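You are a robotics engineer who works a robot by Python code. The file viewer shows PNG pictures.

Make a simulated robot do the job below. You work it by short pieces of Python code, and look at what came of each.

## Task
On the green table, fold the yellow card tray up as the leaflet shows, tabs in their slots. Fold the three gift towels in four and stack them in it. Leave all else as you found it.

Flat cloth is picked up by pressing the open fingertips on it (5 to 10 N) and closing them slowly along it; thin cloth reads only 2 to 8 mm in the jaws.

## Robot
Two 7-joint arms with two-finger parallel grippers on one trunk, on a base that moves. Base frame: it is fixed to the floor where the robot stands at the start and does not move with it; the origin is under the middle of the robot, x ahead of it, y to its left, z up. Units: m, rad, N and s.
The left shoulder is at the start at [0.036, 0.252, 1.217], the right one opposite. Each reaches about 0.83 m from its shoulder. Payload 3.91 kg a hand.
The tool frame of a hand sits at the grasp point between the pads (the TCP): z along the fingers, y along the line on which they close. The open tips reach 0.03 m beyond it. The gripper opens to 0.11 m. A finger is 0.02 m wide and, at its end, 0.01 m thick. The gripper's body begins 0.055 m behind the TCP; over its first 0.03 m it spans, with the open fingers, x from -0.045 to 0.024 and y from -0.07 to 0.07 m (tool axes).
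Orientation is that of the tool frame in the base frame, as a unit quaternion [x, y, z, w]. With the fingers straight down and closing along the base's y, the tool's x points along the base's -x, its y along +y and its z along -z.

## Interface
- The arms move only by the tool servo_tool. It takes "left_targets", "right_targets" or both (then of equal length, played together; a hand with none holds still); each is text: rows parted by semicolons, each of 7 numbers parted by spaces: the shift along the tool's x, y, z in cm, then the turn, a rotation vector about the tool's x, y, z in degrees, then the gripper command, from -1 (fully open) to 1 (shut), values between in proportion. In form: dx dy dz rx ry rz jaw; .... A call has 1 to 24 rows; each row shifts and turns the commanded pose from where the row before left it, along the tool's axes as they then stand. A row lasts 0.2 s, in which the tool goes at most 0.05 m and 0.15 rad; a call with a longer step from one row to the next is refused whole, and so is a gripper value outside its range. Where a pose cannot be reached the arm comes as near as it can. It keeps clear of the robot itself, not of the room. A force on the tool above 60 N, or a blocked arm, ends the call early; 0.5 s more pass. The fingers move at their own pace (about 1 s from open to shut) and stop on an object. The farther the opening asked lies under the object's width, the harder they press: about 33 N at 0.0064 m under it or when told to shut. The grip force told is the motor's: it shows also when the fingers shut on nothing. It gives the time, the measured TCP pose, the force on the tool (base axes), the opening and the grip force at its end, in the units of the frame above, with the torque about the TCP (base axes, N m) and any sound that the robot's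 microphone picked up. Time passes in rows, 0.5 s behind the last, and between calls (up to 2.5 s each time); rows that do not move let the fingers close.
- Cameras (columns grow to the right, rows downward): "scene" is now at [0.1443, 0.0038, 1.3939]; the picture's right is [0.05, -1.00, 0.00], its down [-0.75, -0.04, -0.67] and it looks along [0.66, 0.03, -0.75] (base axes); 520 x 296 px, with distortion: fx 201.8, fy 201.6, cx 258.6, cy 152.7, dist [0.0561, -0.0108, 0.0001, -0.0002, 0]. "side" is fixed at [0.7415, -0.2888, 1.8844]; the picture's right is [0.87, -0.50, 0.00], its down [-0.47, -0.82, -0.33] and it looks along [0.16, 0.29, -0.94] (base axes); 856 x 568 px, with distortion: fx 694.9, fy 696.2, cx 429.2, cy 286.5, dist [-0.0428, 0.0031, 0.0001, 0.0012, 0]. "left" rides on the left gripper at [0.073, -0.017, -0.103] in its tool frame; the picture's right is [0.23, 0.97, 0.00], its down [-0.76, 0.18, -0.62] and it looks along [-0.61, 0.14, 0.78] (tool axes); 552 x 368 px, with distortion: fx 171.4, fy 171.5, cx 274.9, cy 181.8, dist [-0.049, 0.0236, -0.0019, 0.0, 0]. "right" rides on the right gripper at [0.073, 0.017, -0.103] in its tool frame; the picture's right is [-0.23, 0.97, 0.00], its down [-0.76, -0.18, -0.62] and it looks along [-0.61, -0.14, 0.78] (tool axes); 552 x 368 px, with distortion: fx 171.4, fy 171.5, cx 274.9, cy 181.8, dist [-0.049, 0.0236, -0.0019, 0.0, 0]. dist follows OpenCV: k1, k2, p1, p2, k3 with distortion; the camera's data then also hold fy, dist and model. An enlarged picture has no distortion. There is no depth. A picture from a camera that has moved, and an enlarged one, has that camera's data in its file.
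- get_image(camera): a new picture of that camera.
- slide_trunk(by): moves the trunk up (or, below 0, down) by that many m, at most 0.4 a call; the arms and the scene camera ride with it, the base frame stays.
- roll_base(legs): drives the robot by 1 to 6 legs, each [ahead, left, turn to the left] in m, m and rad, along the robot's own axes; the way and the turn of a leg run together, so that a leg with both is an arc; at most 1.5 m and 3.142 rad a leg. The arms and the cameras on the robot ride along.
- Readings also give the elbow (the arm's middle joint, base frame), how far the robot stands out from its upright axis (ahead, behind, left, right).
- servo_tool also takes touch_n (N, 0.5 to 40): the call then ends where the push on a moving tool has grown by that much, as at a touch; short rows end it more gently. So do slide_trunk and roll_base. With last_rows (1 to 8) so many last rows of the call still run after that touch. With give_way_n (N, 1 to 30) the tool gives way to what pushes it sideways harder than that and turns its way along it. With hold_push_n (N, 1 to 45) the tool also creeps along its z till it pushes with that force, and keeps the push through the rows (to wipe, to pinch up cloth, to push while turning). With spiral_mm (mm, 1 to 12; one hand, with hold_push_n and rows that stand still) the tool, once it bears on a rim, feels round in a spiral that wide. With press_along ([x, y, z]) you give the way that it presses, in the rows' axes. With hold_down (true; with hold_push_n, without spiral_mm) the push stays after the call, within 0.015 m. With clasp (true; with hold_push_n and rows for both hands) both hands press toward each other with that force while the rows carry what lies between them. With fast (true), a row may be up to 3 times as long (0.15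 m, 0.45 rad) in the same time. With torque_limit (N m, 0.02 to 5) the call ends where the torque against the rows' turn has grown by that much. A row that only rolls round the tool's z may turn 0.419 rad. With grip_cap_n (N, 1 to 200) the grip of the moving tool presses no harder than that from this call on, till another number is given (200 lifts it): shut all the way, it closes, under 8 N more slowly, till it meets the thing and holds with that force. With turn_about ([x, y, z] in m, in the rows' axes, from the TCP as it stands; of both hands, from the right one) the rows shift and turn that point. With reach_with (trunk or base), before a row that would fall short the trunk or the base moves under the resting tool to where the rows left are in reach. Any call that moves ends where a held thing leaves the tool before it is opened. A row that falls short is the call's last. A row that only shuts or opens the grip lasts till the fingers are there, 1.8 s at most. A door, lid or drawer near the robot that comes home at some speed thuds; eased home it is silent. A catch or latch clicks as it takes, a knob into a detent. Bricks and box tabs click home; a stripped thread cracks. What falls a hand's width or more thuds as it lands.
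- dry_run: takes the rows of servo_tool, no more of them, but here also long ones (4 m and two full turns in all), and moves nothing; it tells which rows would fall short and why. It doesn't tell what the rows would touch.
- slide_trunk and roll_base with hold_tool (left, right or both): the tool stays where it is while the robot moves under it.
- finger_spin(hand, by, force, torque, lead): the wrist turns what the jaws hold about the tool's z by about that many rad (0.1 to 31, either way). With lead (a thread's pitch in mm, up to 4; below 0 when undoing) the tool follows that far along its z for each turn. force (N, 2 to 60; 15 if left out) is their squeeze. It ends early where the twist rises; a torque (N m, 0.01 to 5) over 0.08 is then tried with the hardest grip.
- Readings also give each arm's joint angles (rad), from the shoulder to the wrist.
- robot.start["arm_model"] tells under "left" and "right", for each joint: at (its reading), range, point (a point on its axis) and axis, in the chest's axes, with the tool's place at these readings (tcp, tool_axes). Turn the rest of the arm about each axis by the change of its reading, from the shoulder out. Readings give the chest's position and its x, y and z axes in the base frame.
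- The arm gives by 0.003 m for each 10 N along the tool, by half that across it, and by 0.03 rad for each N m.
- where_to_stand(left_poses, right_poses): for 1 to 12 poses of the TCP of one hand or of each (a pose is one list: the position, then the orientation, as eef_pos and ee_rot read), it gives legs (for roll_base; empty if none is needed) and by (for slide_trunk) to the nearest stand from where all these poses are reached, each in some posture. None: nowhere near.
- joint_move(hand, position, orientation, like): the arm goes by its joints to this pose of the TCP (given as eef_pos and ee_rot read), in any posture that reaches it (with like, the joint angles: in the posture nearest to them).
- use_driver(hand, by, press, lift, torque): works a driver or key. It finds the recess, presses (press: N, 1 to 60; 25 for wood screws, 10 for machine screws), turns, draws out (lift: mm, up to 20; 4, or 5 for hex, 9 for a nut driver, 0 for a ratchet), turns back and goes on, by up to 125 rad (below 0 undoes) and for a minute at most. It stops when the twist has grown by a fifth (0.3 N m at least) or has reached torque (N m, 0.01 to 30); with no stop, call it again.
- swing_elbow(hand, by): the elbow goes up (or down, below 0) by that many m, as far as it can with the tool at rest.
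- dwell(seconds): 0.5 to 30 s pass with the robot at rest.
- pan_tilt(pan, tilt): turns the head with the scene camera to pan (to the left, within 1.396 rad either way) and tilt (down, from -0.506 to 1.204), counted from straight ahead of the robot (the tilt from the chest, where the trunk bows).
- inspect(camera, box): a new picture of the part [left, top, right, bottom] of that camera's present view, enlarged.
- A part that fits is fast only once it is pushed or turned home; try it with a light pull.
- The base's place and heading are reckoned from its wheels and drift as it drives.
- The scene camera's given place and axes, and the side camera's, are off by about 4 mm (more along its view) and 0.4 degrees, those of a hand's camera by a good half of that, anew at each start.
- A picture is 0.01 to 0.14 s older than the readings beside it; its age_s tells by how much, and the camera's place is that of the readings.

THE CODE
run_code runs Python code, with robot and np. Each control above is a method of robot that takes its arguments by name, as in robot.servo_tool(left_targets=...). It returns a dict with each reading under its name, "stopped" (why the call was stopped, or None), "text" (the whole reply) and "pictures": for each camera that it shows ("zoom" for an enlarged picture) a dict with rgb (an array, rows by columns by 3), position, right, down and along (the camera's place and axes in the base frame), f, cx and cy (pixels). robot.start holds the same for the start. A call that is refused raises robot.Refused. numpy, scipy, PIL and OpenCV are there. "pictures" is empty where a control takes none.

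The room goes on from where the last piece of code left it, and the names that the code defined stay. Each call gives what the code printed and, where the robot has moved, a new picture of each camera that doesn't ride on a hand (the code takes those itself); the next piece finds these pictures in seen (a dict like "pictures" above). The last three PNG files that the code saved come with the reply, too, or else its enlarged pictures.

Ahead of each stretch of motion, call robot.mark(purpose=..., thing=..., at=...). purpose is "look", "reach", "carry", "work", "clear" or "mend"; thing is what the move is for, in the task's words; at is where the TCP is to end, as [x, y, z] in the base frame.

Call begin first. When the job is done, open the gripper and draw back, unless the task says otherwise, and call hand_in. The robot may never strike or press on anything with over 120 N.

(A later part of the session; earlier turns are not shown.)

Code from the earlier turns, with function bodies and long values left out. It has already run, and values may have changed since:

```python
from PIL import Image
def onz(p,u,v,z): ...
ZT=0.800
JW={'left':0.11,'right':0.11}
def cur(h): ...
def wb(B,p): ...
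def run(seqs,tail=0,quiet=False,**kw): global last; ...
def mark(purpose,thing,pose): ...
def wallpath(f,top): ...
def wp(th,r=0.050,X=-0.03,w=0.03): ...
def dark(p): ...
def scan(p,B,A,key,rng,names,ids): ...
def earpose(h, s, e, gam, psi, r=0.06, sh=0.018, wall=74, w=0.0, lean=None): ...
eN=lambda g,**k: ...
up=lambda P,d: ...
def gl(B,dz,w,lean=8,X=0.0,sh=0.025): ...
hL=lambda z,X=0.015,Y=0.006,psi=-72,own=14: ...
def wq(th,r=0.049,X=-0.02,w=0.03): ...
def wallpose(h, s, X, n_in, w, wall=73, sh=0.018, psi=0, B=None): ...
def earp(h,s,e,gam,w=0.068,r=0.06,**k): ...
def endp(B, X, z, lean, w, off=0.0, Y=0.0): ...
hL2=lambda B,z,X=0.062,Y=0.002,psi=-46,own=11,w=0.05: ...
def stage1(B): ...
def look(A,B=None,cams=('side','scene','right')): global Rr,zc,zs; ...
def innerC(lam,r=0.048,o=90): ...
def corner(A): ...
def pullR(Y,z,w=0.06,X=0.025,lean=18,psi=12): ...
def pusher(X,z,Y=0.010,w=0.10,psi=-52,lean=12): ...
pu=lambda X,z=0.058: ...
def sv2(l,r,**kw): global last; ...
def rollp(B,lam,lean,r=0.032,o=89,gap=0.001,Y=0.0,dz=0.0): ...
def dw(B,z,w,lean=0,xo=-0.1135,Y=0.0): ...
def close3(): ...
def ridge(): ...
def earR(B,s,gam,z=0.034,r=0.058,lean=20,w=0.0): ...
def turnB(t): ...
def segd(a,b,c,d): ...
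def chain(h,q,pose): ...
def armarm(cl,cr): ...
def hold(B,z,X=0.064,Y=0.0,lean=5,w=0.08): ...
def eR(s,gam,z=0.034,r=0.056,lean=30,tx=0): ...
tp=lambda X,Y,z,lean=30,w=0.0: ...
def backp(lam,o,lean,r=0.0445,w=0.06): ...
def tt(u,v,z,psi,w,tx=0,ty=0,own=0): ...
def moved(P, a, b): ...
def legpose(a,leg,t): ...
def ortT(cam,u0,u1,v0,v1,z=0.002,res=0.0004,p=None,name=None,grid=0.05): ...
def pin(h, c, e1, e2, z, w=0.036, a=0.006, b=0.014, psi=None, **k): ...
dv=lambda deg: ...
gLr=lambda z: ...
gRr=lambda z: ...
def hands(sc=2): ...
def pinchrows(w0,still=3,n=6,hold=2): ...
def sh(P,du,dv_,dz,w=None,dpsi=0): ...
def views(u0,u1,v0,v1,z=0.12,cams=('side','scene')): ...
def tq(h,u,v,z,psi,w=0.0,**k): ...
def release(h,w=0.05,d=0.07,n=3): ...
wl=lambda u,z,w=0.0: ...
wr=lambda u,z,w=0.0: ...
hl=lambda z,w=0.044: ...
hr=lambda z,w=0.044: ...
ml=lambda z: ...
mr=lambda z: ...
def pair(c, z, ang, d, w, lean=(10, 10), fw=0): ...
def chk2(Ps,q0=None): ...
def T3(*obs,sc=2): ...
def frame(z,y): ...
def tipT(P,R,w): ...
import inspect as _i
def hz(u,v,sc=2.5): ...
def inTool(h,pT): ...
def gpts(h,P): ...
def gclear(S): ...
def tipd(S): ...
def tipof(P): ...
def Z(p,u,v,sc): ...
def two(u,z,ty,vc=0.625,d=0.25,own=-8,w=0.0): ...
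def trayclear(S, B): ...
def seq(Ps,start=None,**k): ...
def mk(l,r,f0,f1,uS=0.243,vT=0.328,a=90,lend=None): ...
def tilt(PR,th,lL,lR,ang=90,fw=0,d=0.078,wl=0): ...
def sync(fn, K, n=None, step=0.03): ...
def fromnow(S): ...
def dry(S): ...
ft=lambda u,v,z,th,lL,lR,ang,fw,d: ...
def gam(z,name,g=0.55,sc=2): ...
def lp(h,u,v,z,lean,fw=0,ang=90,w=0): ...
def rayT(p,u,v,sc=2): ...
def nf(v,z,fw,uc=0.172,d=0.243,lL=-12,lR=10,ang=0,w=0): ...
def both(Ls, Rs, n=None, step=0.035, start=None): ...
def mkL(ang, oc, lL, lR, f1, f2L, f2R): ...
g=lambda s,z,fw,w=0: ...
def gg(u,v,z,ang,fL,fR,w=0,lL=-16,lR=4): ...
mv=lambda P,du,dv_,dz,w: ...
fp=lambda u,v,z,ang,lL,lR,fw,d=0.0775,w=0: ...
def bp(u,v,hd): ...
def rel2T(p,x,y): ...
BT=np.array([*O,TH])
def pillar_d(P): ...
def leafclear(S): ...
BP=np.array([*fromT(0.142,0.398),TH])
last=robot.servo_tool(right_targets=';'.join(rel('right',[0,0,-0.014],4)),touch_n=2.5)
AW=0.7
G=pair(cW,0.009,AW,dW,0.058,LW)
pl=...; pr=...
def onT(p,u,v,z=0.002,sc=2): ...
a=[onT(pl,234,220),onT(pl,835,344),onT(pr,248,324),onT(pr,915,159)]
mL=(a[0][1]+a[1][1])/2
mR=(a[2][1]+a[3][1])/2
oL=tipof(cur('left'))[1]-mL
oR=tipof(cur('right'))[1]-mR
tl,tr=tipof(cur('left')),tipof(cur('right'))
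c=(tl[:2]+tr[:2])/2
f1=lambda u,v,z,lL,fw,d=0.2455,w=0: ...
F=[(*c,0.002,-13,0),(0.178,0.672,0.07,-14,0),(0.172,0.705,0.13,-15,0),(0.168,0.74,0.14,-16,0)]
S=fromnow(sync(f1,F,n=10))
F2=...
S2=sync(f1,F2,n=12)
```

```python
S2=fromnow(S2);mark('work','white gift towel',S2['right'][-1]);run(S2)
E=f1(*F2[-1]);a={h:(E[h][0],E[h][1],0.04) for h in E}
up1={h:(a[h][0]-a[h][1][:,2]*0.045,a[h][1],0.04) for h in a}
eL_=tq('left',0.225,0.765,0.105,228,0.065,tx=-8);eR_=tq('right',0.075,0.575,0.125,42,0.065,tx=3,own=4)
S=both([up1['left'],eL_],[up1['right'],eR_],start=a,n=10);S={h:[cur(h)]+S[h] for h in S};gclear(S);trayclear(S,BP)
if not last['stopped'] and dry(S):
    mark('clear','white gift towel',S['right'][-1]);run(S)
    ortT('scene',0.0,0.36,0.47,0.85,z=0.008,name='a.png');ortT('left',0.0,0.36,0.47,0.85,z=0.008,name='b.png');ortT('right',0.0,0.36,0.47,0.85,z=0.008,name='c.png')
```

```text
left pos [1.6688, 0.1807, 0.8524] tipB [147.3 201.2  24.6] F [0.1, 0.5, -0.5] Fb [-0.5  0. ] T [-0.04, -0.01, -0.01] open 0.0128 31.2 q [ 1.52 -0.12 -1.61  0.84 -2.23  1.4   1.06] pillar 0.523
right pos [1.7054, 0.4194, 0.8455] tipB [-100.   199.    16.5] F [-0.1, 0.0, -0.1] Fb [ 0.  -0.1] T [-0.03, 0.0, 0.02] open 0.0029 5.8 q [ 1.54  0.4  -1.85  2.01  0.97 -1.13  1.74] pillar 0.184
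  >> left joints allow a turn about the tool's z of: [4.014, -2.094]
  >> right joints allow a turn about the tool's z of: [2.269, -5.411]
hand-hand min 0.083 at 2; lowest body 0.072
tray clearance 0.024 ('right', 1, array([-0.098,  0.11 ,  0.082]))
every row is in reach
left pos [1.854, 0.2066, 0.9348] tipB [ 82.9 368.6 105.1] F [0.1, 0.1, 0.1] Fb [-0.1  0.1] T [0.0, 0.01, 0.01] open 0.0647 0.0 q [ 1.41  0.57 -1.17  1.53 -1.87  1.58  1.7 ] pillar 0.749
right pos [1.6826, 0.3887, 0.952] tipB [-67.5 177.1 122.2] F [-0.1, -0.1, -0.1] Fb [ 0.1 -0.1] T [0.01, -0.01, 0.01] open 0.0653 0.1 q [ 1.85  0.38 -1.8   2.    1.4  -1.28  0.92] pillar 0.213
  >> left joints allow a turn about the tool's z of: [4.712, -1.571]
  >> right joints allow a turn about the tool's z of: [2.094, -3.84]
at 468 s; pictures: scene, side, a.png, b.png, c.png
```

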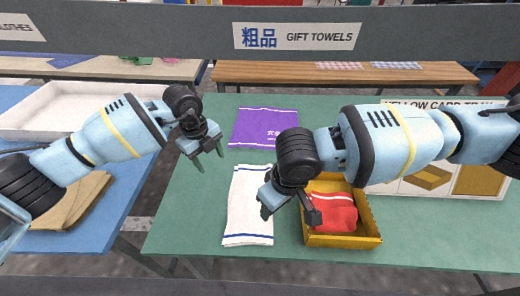

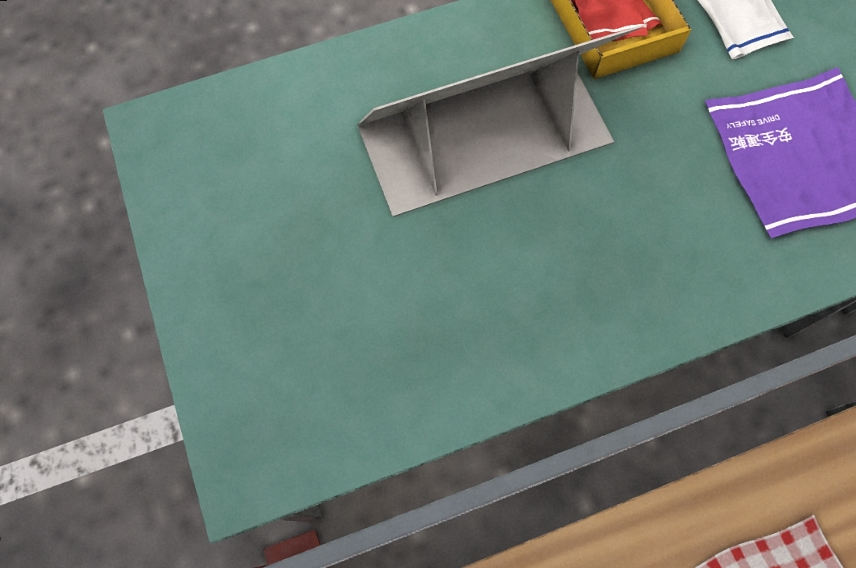

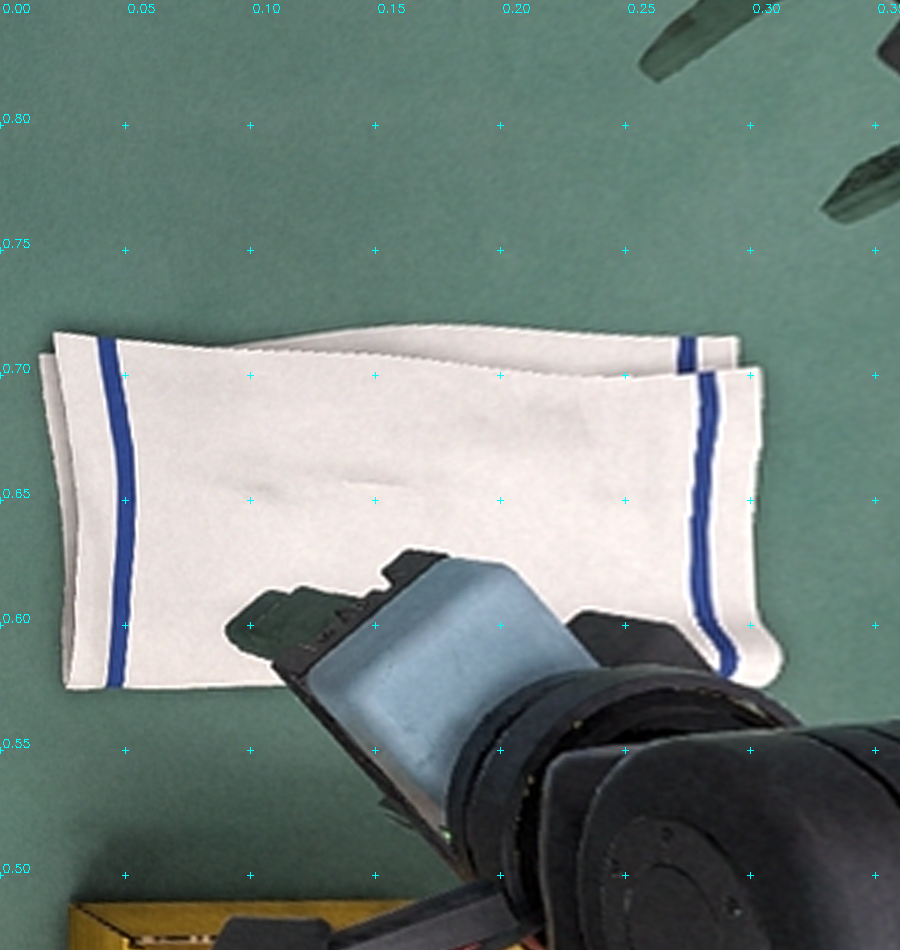

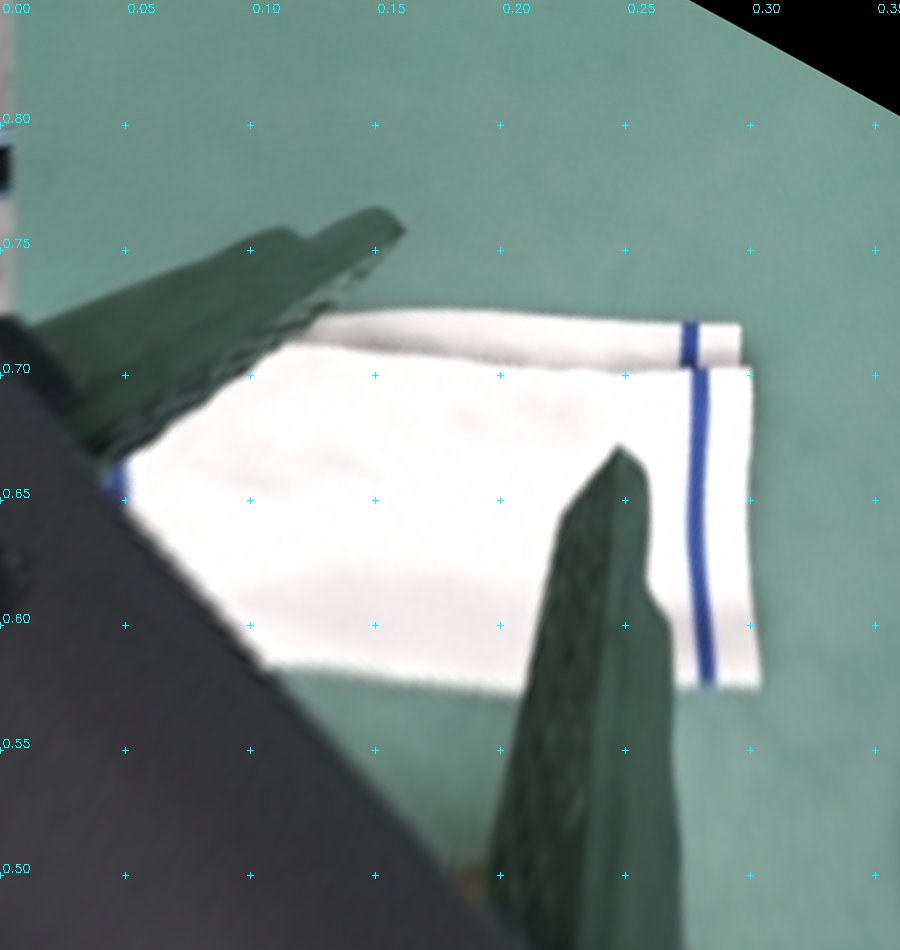

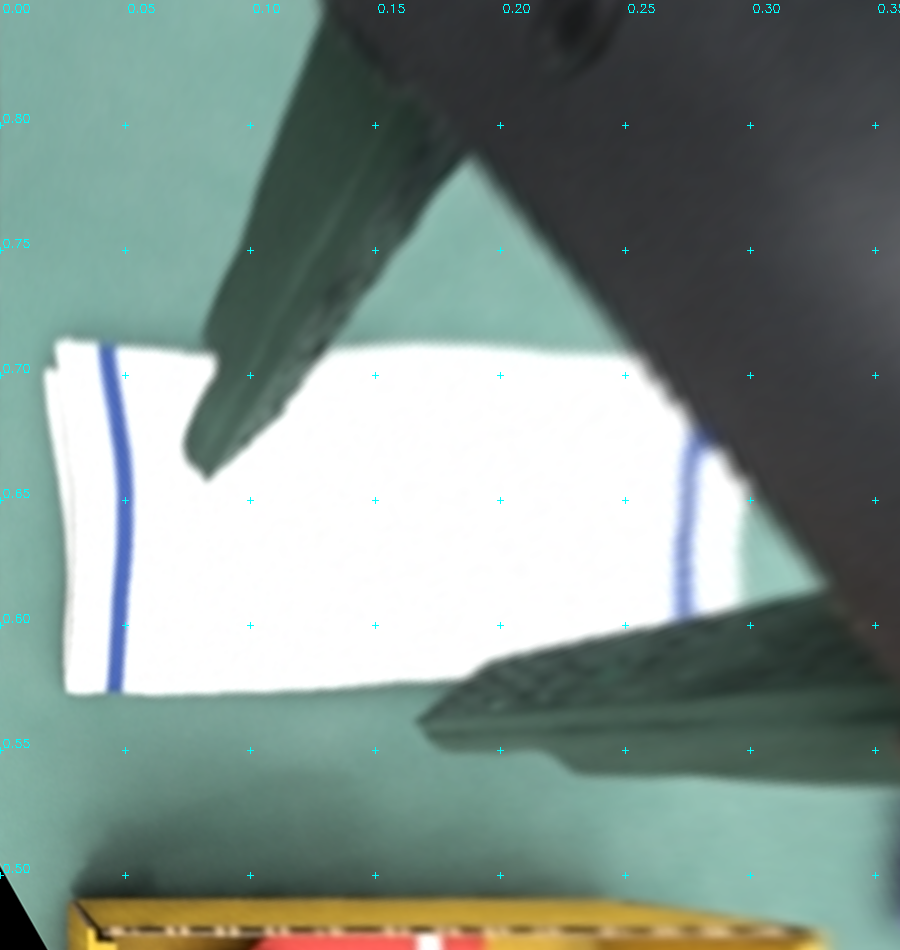

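```python
import inspect as _i
a=ortT('left',-0.02,0.36,0.50,0.82,z=0.004,res=0.0005,name='a.png')
b=ortT('right',-0.02,0.36,0.50,0.82,z=0.004,res=0.0005,name='b.png')
c=ortT('scene',-0.02,0.72,0.28,0.88,z=0.004,res=0.0008,name='c.png')
print(last['text'])
```

```text
time_s: 467.7
left_eef_pos: [1.854, 0.2066, 0.9348]
left_ee_rot: [0.9, -0.431, -0.066, 0.018]
left_wrist_force: [0.1, 0.1, 0.1]
left_ft_torque: [0.0, 0.01, 0.01]
left_opening: 0.0647
left_finger_force: 0.0
left_joint angles: [1.41, 0.571, -1.168, 1.527, -1.868, 1.585, 1.703]
left_elbow: [2.1261, 0.3862, 1.0981]
right_eef_pos: [1.6826, 0.3887, 0.952]
right_ee_rot: [0.479, 0.876, -0.01, 0.055]
right_wrist_force: [-0.1, -0.1, -0.1]
right_ft_torque: [0.01, -0.01, 0.01]
right_opening: 0.0653
right_finger_force: 0.1
right_joint angles: [1.85, 0.382, -1.796, 2.004, 1.395, -1.276, 0.915]
right_elbow: [1.3711, 0.462, 1.206]
left joints allow a turn about the tool's z of: [4.712, -1.571]
right joints allow a turn about the tool's z of: [2.094, -3.84]
trunk travel left (down, up): [-0.472, 0.042]
robot x, y, heading: [1.7743, 0.7543, -1.74]
stands out: [0.59, 0.28, 0.49, 0.41]
chest position: [1.7709, 0.7386, 1.223]
chest axes: [[-0.1583, -0.9439, -0.2898], [0.9862, -0.1654, 0.0001], [-0.0481, -0.2858, 0.9571]]
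head pan, tilt: [0.049, 0.843]
stops so far: 1
at 468 s; pictures: a.png, b.png, c.png
```

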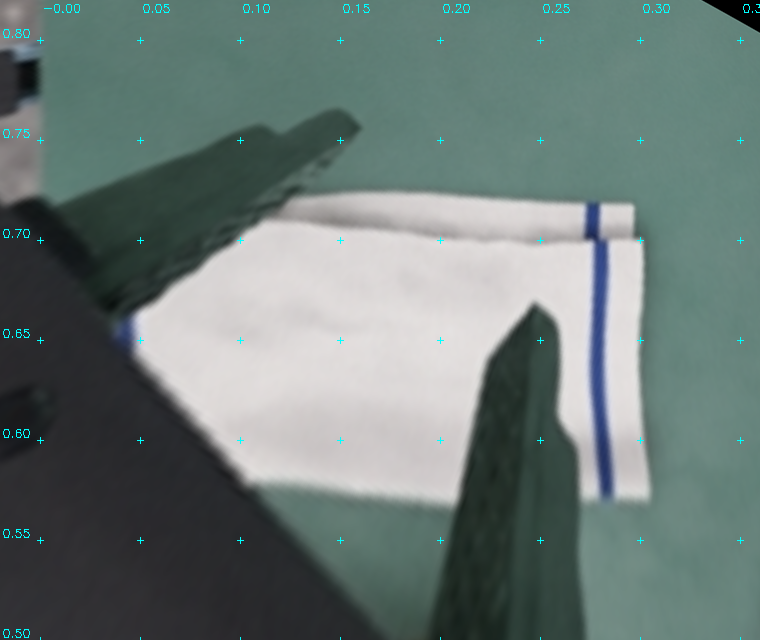

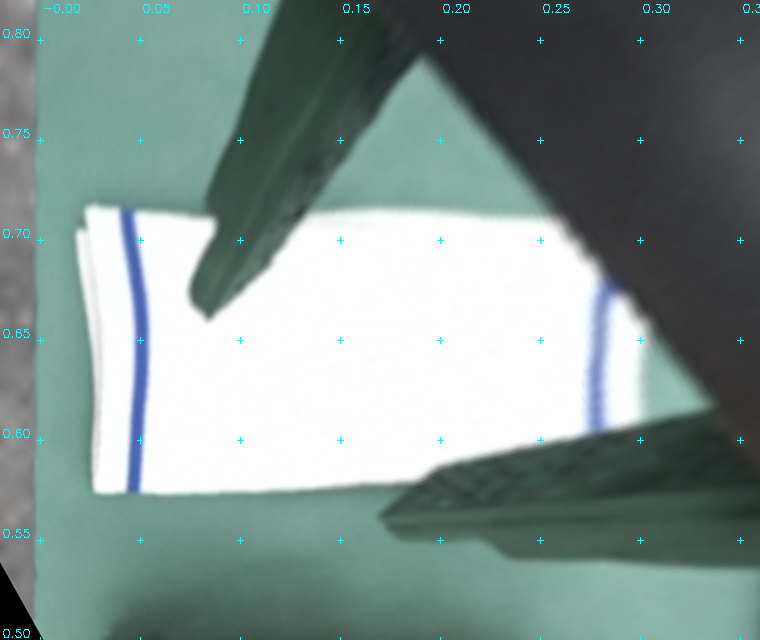

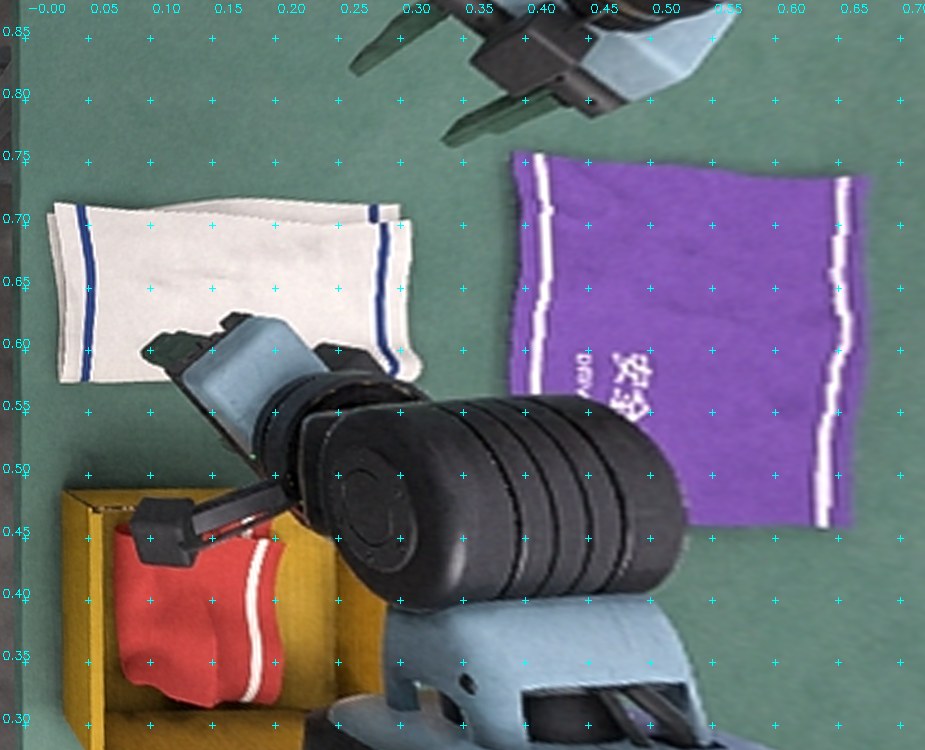

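```python
cS=(0.1635,0.6425);AS=90
M={'left':tq('left',cS[0]+0.02,cS[1]+0.085,0.08,256,0.07,own=10),'right':tq('right',cS[0]-0.035,cS[1]-0.06,0.08,74,0.07,own=9)}
G1=pair(cS,0.042,AS,0.102,0.076,(14,11));G=pair(cS,0.012,AS,0.088,0.076,(14,11))
S=both([M['left'],G1['left'],G['left']],[M['right'],G1['right'],G['right']],step=0.025)
print(len(S['left']));dry(S);gclear(S);trayclear(S,BP);leafclear(S)
q=chk2([{h:S[h][i] for h in S} for i in range(0,len(S['left']),3)]+[G])
```

```text
14
every row is in reach
hand-hand min 0.037 at 13; lowest body 0.090
tray clearance 0.041 ('right', 13, array([0.026, 0.085, 0.109]))
leaflet clearance 0.209
err 0.0000 0.0000 ext 0.504 0.396 armarm 0.266 pillar 0.204 [ 1.41  0.57 -1.17  1.53 -1.87  1.59  1.7 ] [ 1.85  0.38 -1.8   2.    1.4  -1.28  0.91]
err 0.0000 0.0000 ext 0.494 0.413 armarm 0.239 pillar 0.196 [ 1.38  0.57 -1.15  1.58 -1.87  1.6   1.93] [ 1.83  0.38 -1.81  1.94  1.39 -1.22  0.64]
err 0.0000 0.0000 ext 0.487 0.436 armarm 0.207 pillar 0.185 [ 1.34  0.55 -1.15  1.61 -1.89  1.59  2.16] [ 1.8   0.37 -1.83  1.84  1.4  -1.17  0.34]
err 0.0000 0.0000 ext 0.476 0.467 armarm 0.174 pillar 0.170 [ 1.28  0.54 -1.14  1.66 -1.92  1.56  2.4 ] [ 1.77  0.34 -1.85  1.7   1.43 -1.11  0.01]
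err 0.0000 0.0001 ext 0.473 0.504 armarm 0.143 pillar 0.157 [ 1.2   0.51 -1.15  1.68 -2.01  1.47  2.59] [ 1.7   0.29 -1.85  1.53  1.48 -1.06 -0.32]
err 0.0000 0.0000 ext 0.483 0.515 armarm 0.131 pillar 0.155 [ 1.17  0.49 -1.17  1.63 -2.04  1.42  2.57] [ 1.66  0.26 -1.87  1.47  1.46 -1.03 -0.33]
at 468 s; pictures: scene, side
```

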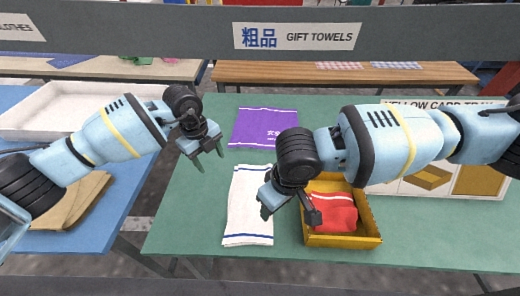

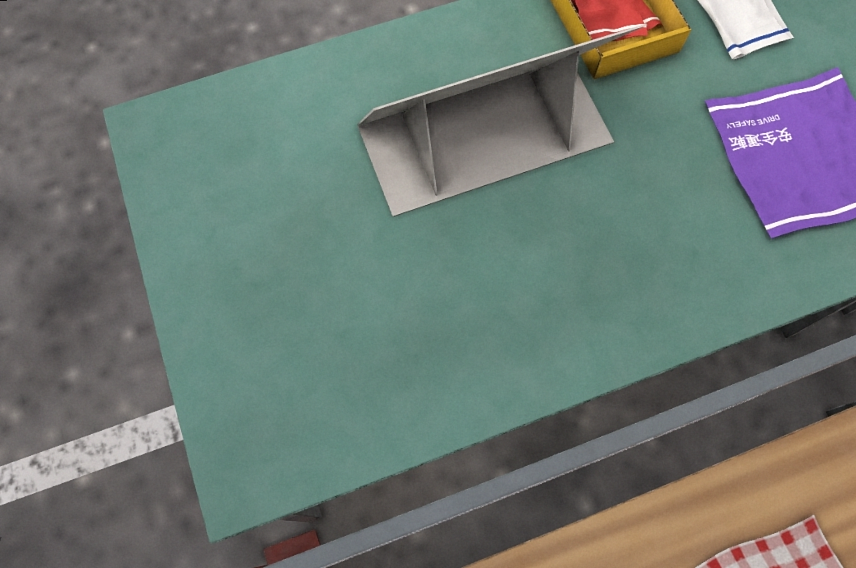

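```python
mark('reach','white towel',G['left'])
run(S)
hands()
```

```text
left pos [1.7866, 0.28, 0.8458] tipB [ 21.5 287.1  16.7] F [0.4, -0.1, -0.1] Fb [0.  0.4] T [0.02, 0.06, 0.0] open 0.0767 0.1 q [ 1.16  0.48 -1.16  1.62 -2.05  1.42  2.56] pillar 0.731
right pos [1.6882, 0.2959, 0.8399] tipB [ 21.5 200.6  10.5] F [-0.3, 0.0, 0.1] Fb [ 0.  -0.3] T [0.0, -0.03, 0.01] open 0.0754 0.1 q [ 1.64  0.26 -1.85  1.47  1.44 -1.03 -0.33] pillar 0.174
  >> left joints allow a turn about the tool's z of: [5.585, -1.047]
  >> right joints allow a turn about the tool's z of: [3.316, -2.618]
at 471 s; pictures: scene, side, l.png, r.png
```

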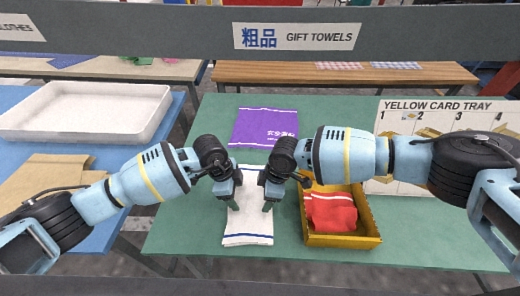

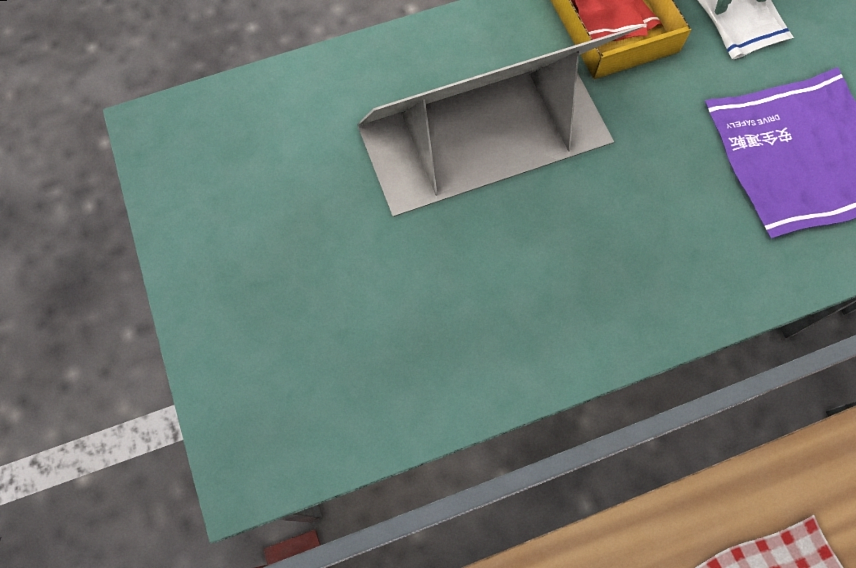

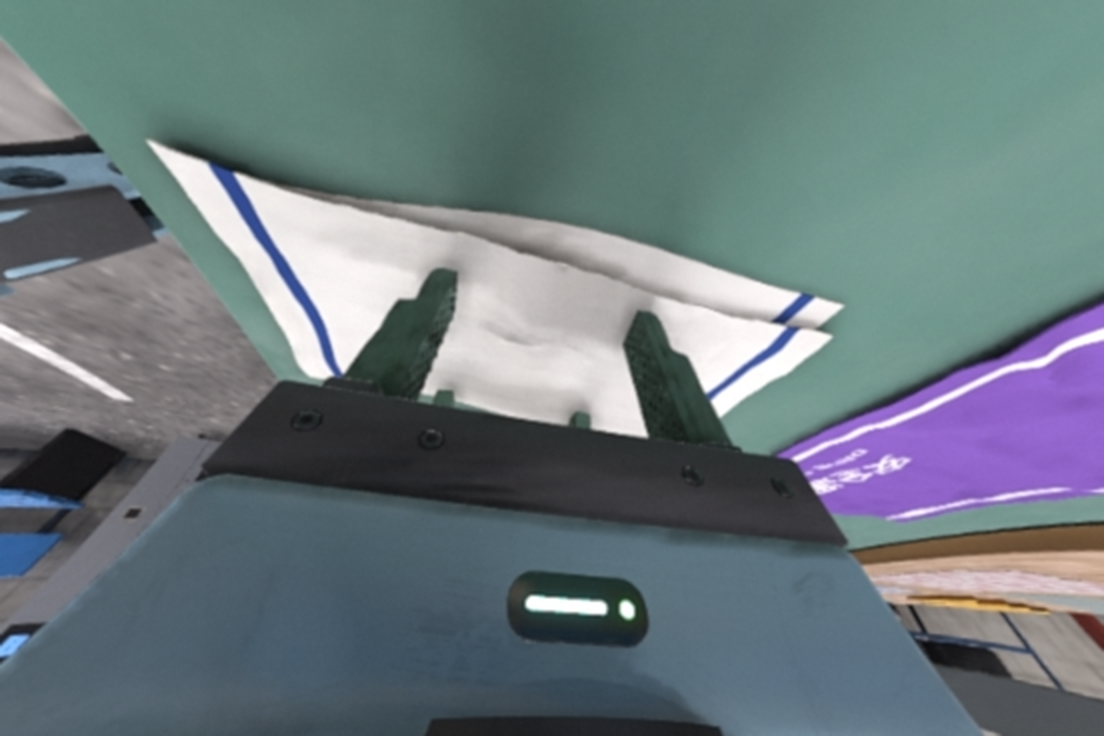

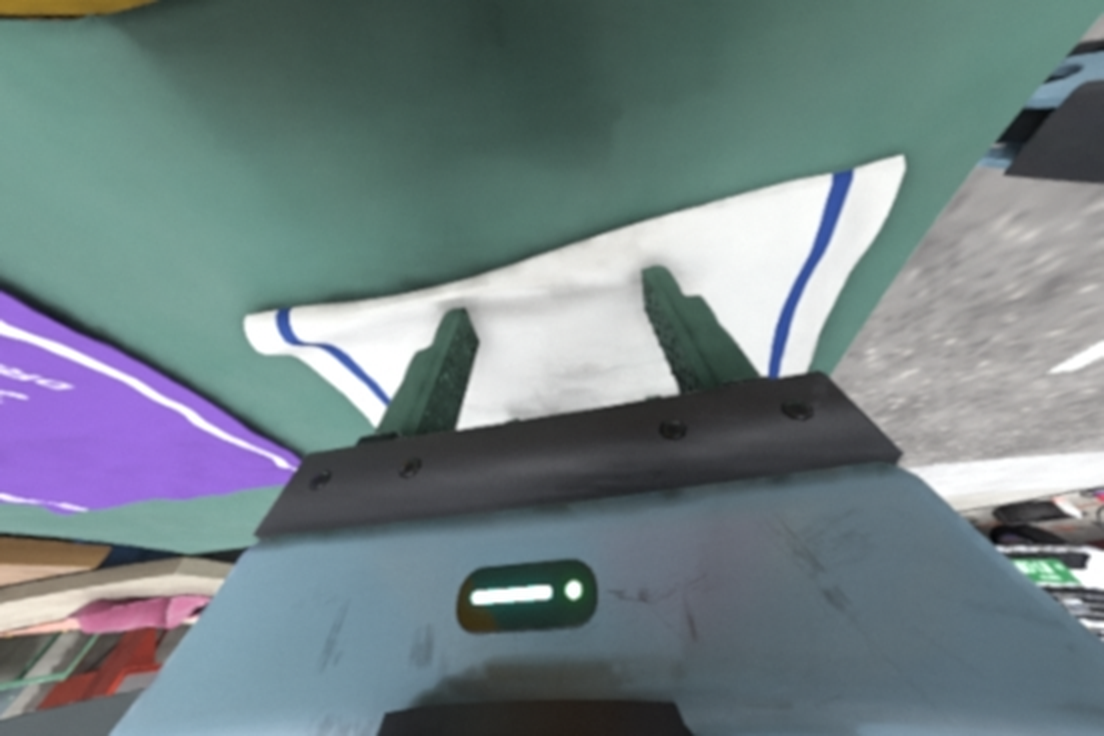

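```python
mark('work','white towel',G['left'])
rows=pinchrows(0.076,6,10,3);sv2(rows,rows,hold_push_n=7);JW['left']=JW['right']=0
hands()
```

```text
left pos [1.7817, 0.2804, 0.8352] tipB [ 21.9 282.    6.2] F [0.2, 1.1, 10.0] Fb [-1.1  0. ] T [0.04, 0.09, -0.01] open 0.0044 33.2 q [ 1.14  0.47 -1.17  1.6  -2.06  1.4   2.55] pillar 0.727
right pos [1.6927, 0.2947, 0.83] tipB [ 22.  205.3   0.6] F [2.1, -0.3, 6.6] Fb [-0.   2.1] T [-0.1, -0.07, -0.01] open 0.0108 30.9 q [ 1.61  0.24 -1.84  1.43  1.43 -1.03 -0.35] pillar 0.173
  >> left_mean force: [-0.15, 0.06, 6.2]
  >> right_mean force: [0.44, -0.11, 6.07]
  >> left joints allow a turn about the tool's z of: [5.585, -1.047]
  >> right joints allow a turn about the tool's z of: [4.014, -2.618]
at 479 s; pictures: scene, side, l.png, r.png
```

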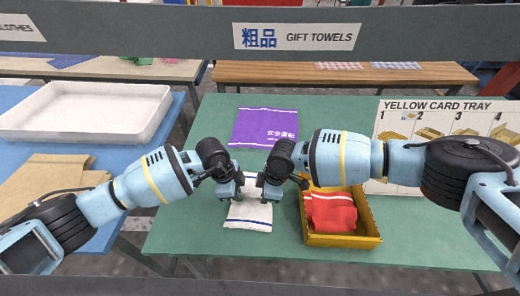

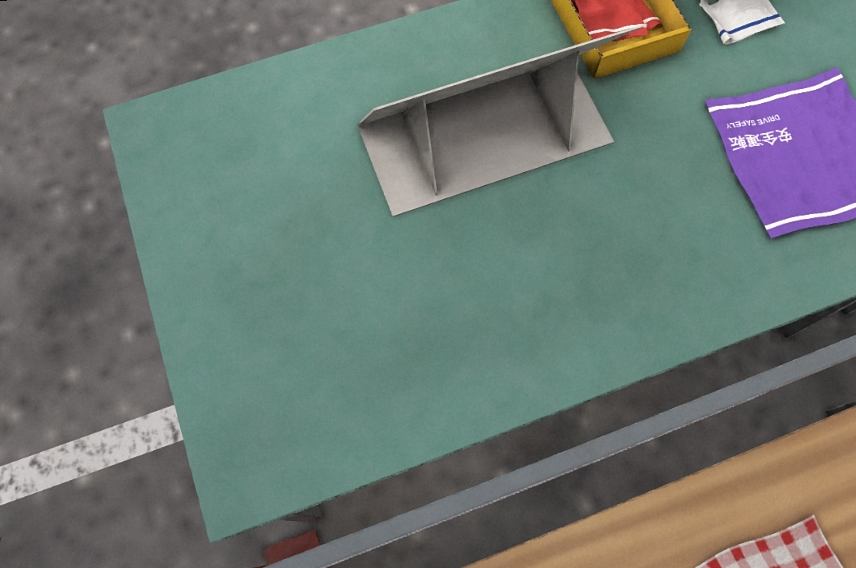

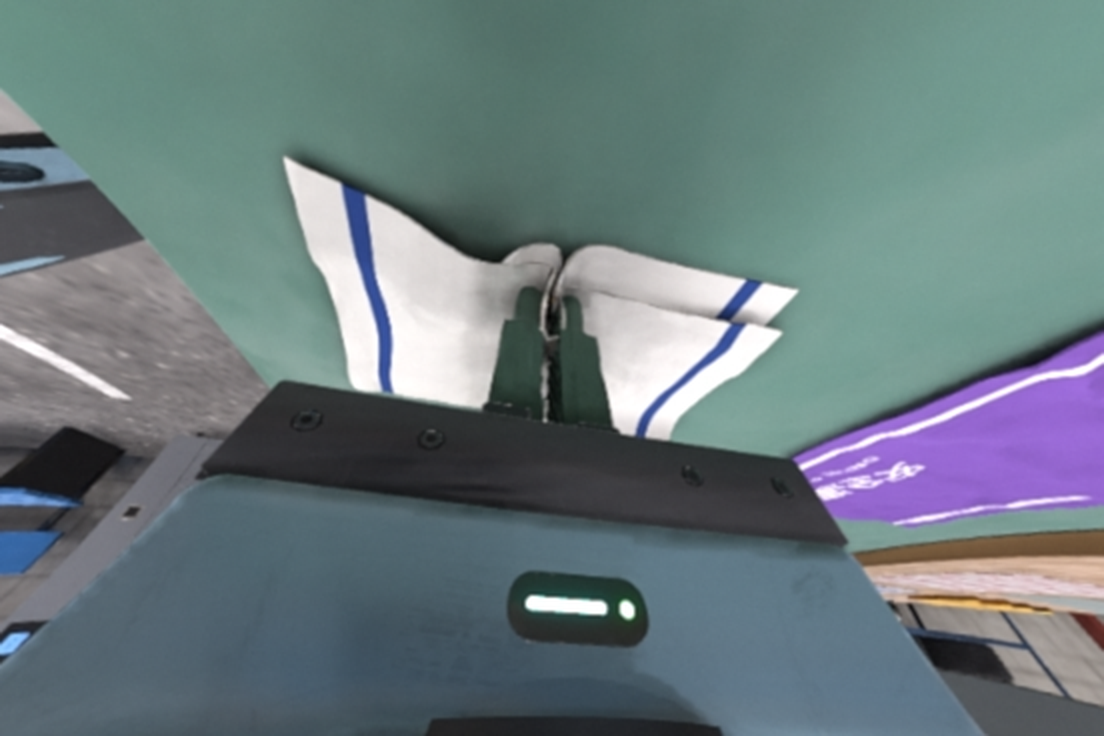

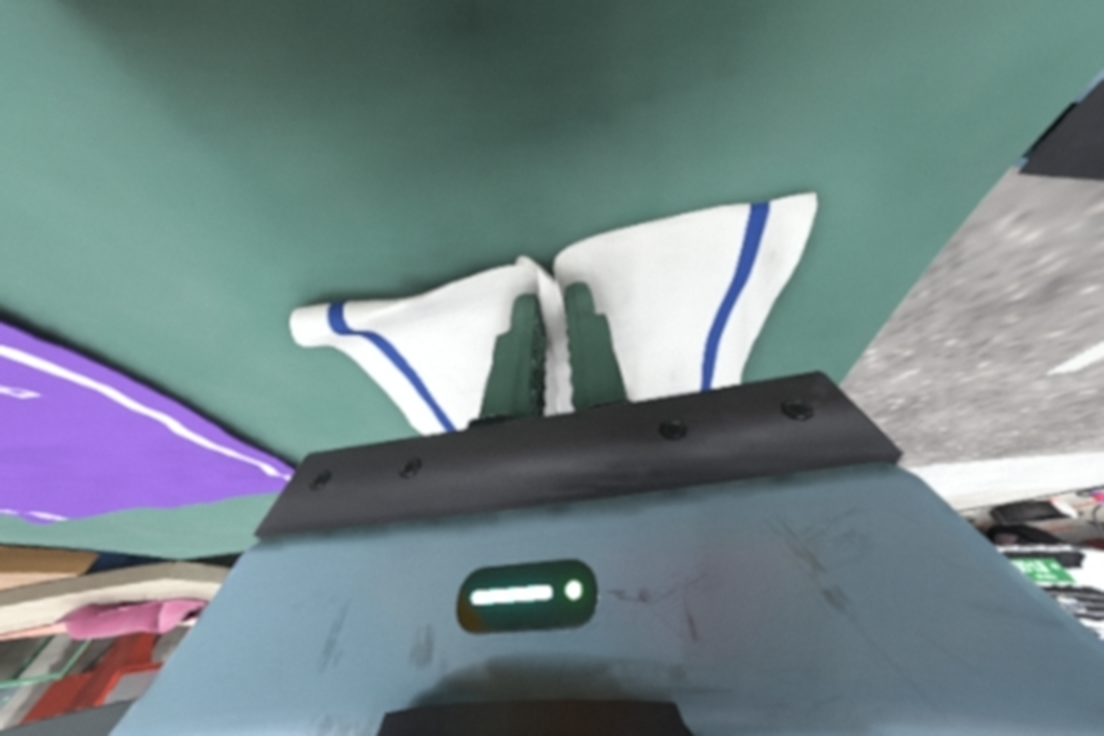

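```python
tl=tipT_ if False else None
pl=wb(BT,cur('left')[0]+cur('left')[1][:,2]*0.03);pr=wb(BT,cur('right')[0]+cur('right')[1][:,2]*0.03);print(pl,pr)
cw=((pl[0]+pr[0])/2,(pl[1]+pr[1])/2);dW=pl[1]-pr[1];print(cw,dW)
K=[(cw[0],cw[1],0.002,90,14,11,0),(cw[0],cw[1],0.04,90,14,11,0),(cw[0],cw[1],0.085,90,14,11,0)]
S=fromnow(sync(fp,K,n=5))
mark('work','white towel',S['left'][-1])
run(S)
hands()
z=robot.inspect(camera='scene',box=[200,130,300,250])['pictures']['zoom'];Image.fromarray(z['rgb']).save('z.png')
```

```text
[0.1639 0.68   0.0062] [0.164  0.6033 0.0006]
(np.float64(0.16395383978532851), np.float64(0.6416331569484639)) 0.07663906197711035
left pos [1.782, 0.2802, 0.9138] tipB [ 22.  282.6  84.7] F [-2.6, -0.1, -0.7] Fb [ 0.5 -2.5] T [0.0, 0.14, 0.02] open 0.0044 33.3 q [ 1.25  0.48 -1.1   1.72 -1.98  1.56  2.64] pillar 0.728
right pos [1.6929, 0.2955, 0.9092] tipB [ 21.2 205.1  79.7] F [3.0, -0.1, 0.2] Fb [-0.4  3. ] T [0.0, -0.09, 0.03] open 0.0082 21.4 q [ 1.75  0.29 -1.78  1.57  1.51 -1.14 -0.29] pillar 0.188
  >> left joints allow a turn about the tool's z of: [5.76, -0.698]
  >> right joints allow a turn about the tool's z of: [3.316, -2.618]
at 480 s; pictures: scene, side, l.png, r.png, z.png
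```

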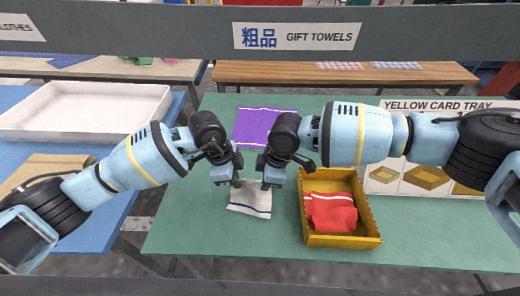

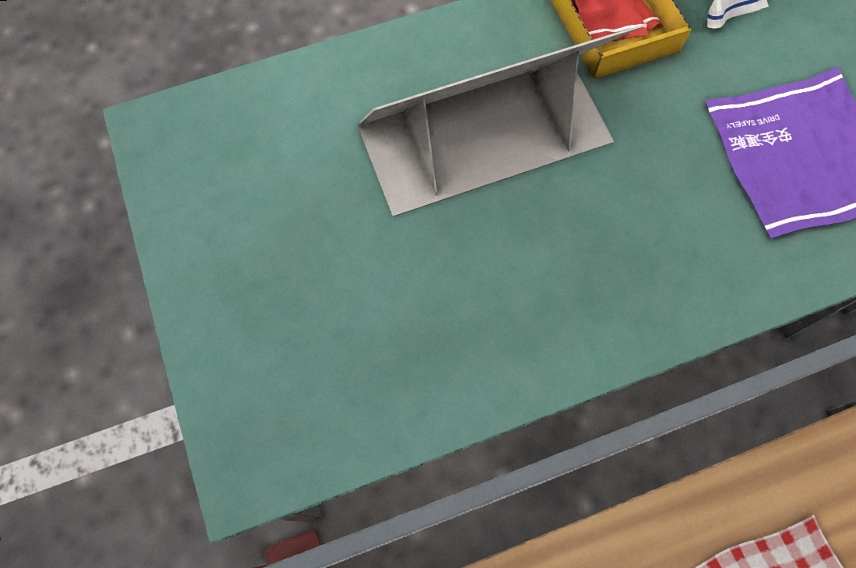

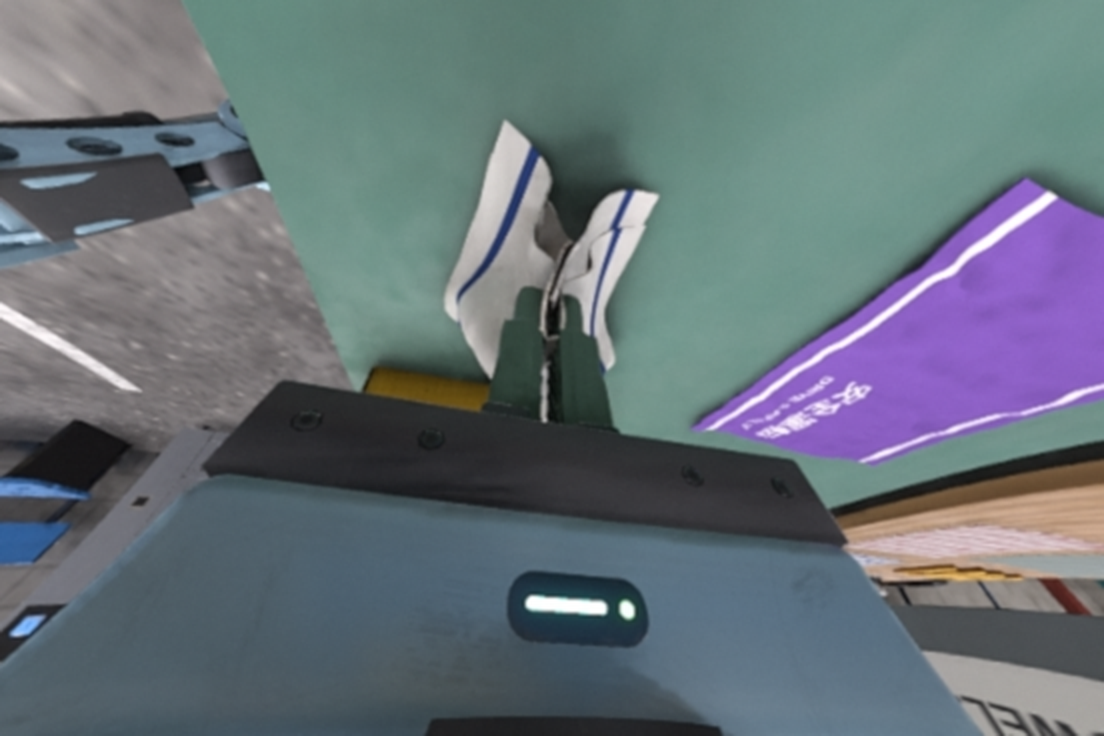

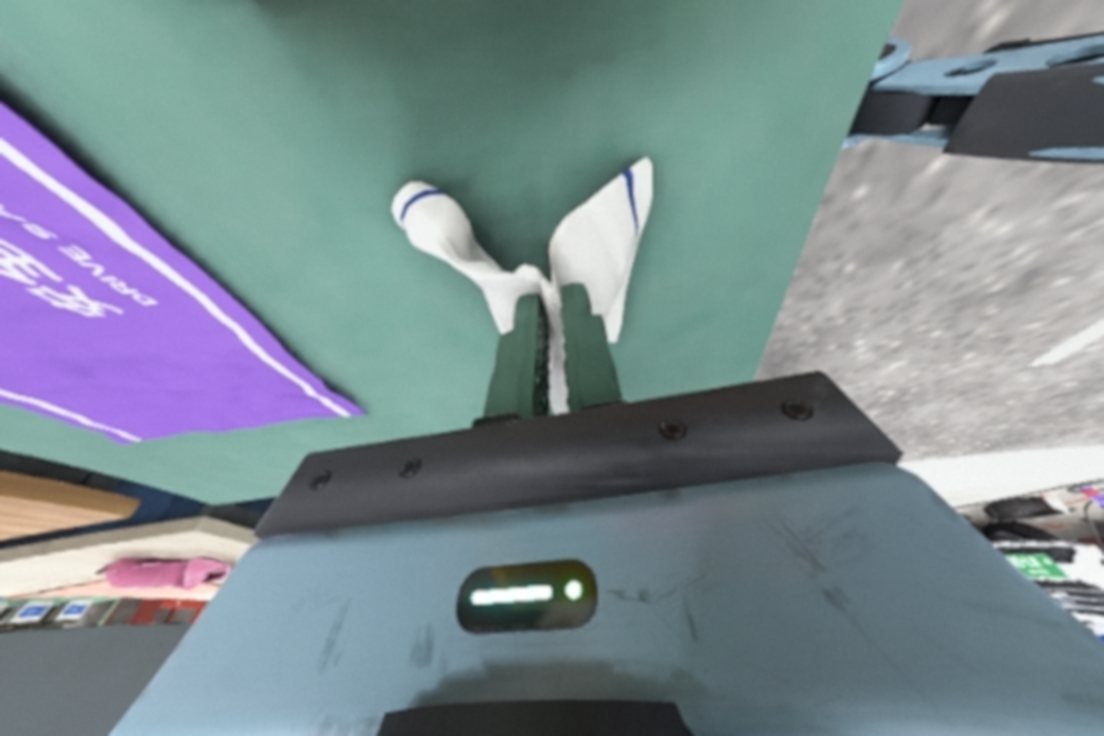

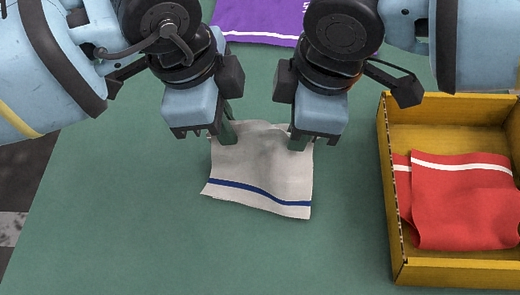

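```python
zs=robot.inspect(camera='scene',box=[290,160,390,255])['pictures']['zoom'];gam(zs,'a.png',0.8,2) if True else None
zd=robot.inspect(camera='side',box=[540,0,700,90])['pictures']['zoom'];Image.fromarray(zd['rgb']).save('b.png')
c=ortT('scene',0,0.3,0.28,0.52,z=0.02,res=0.0004,name='c.png')
print(zs['rgb'].shape,zd['rgb'].shape)
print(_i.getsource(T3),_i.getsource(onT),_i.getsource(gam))
```

```text
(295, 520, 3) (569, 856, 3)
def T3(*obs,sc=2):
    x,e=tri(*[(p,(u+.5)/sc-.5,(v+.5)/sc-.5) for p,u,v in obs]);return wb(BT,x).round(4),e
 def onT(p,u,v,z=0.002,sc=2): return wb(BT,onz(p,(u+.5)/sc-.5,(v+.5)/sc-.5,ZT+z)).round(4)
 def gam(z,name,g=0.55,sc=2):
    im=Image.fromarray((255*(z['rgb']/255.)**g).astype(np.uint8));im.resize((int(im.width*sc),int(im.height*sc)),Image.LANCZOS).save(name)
at 480 s; pictures: a.png, b.png, c.png
```

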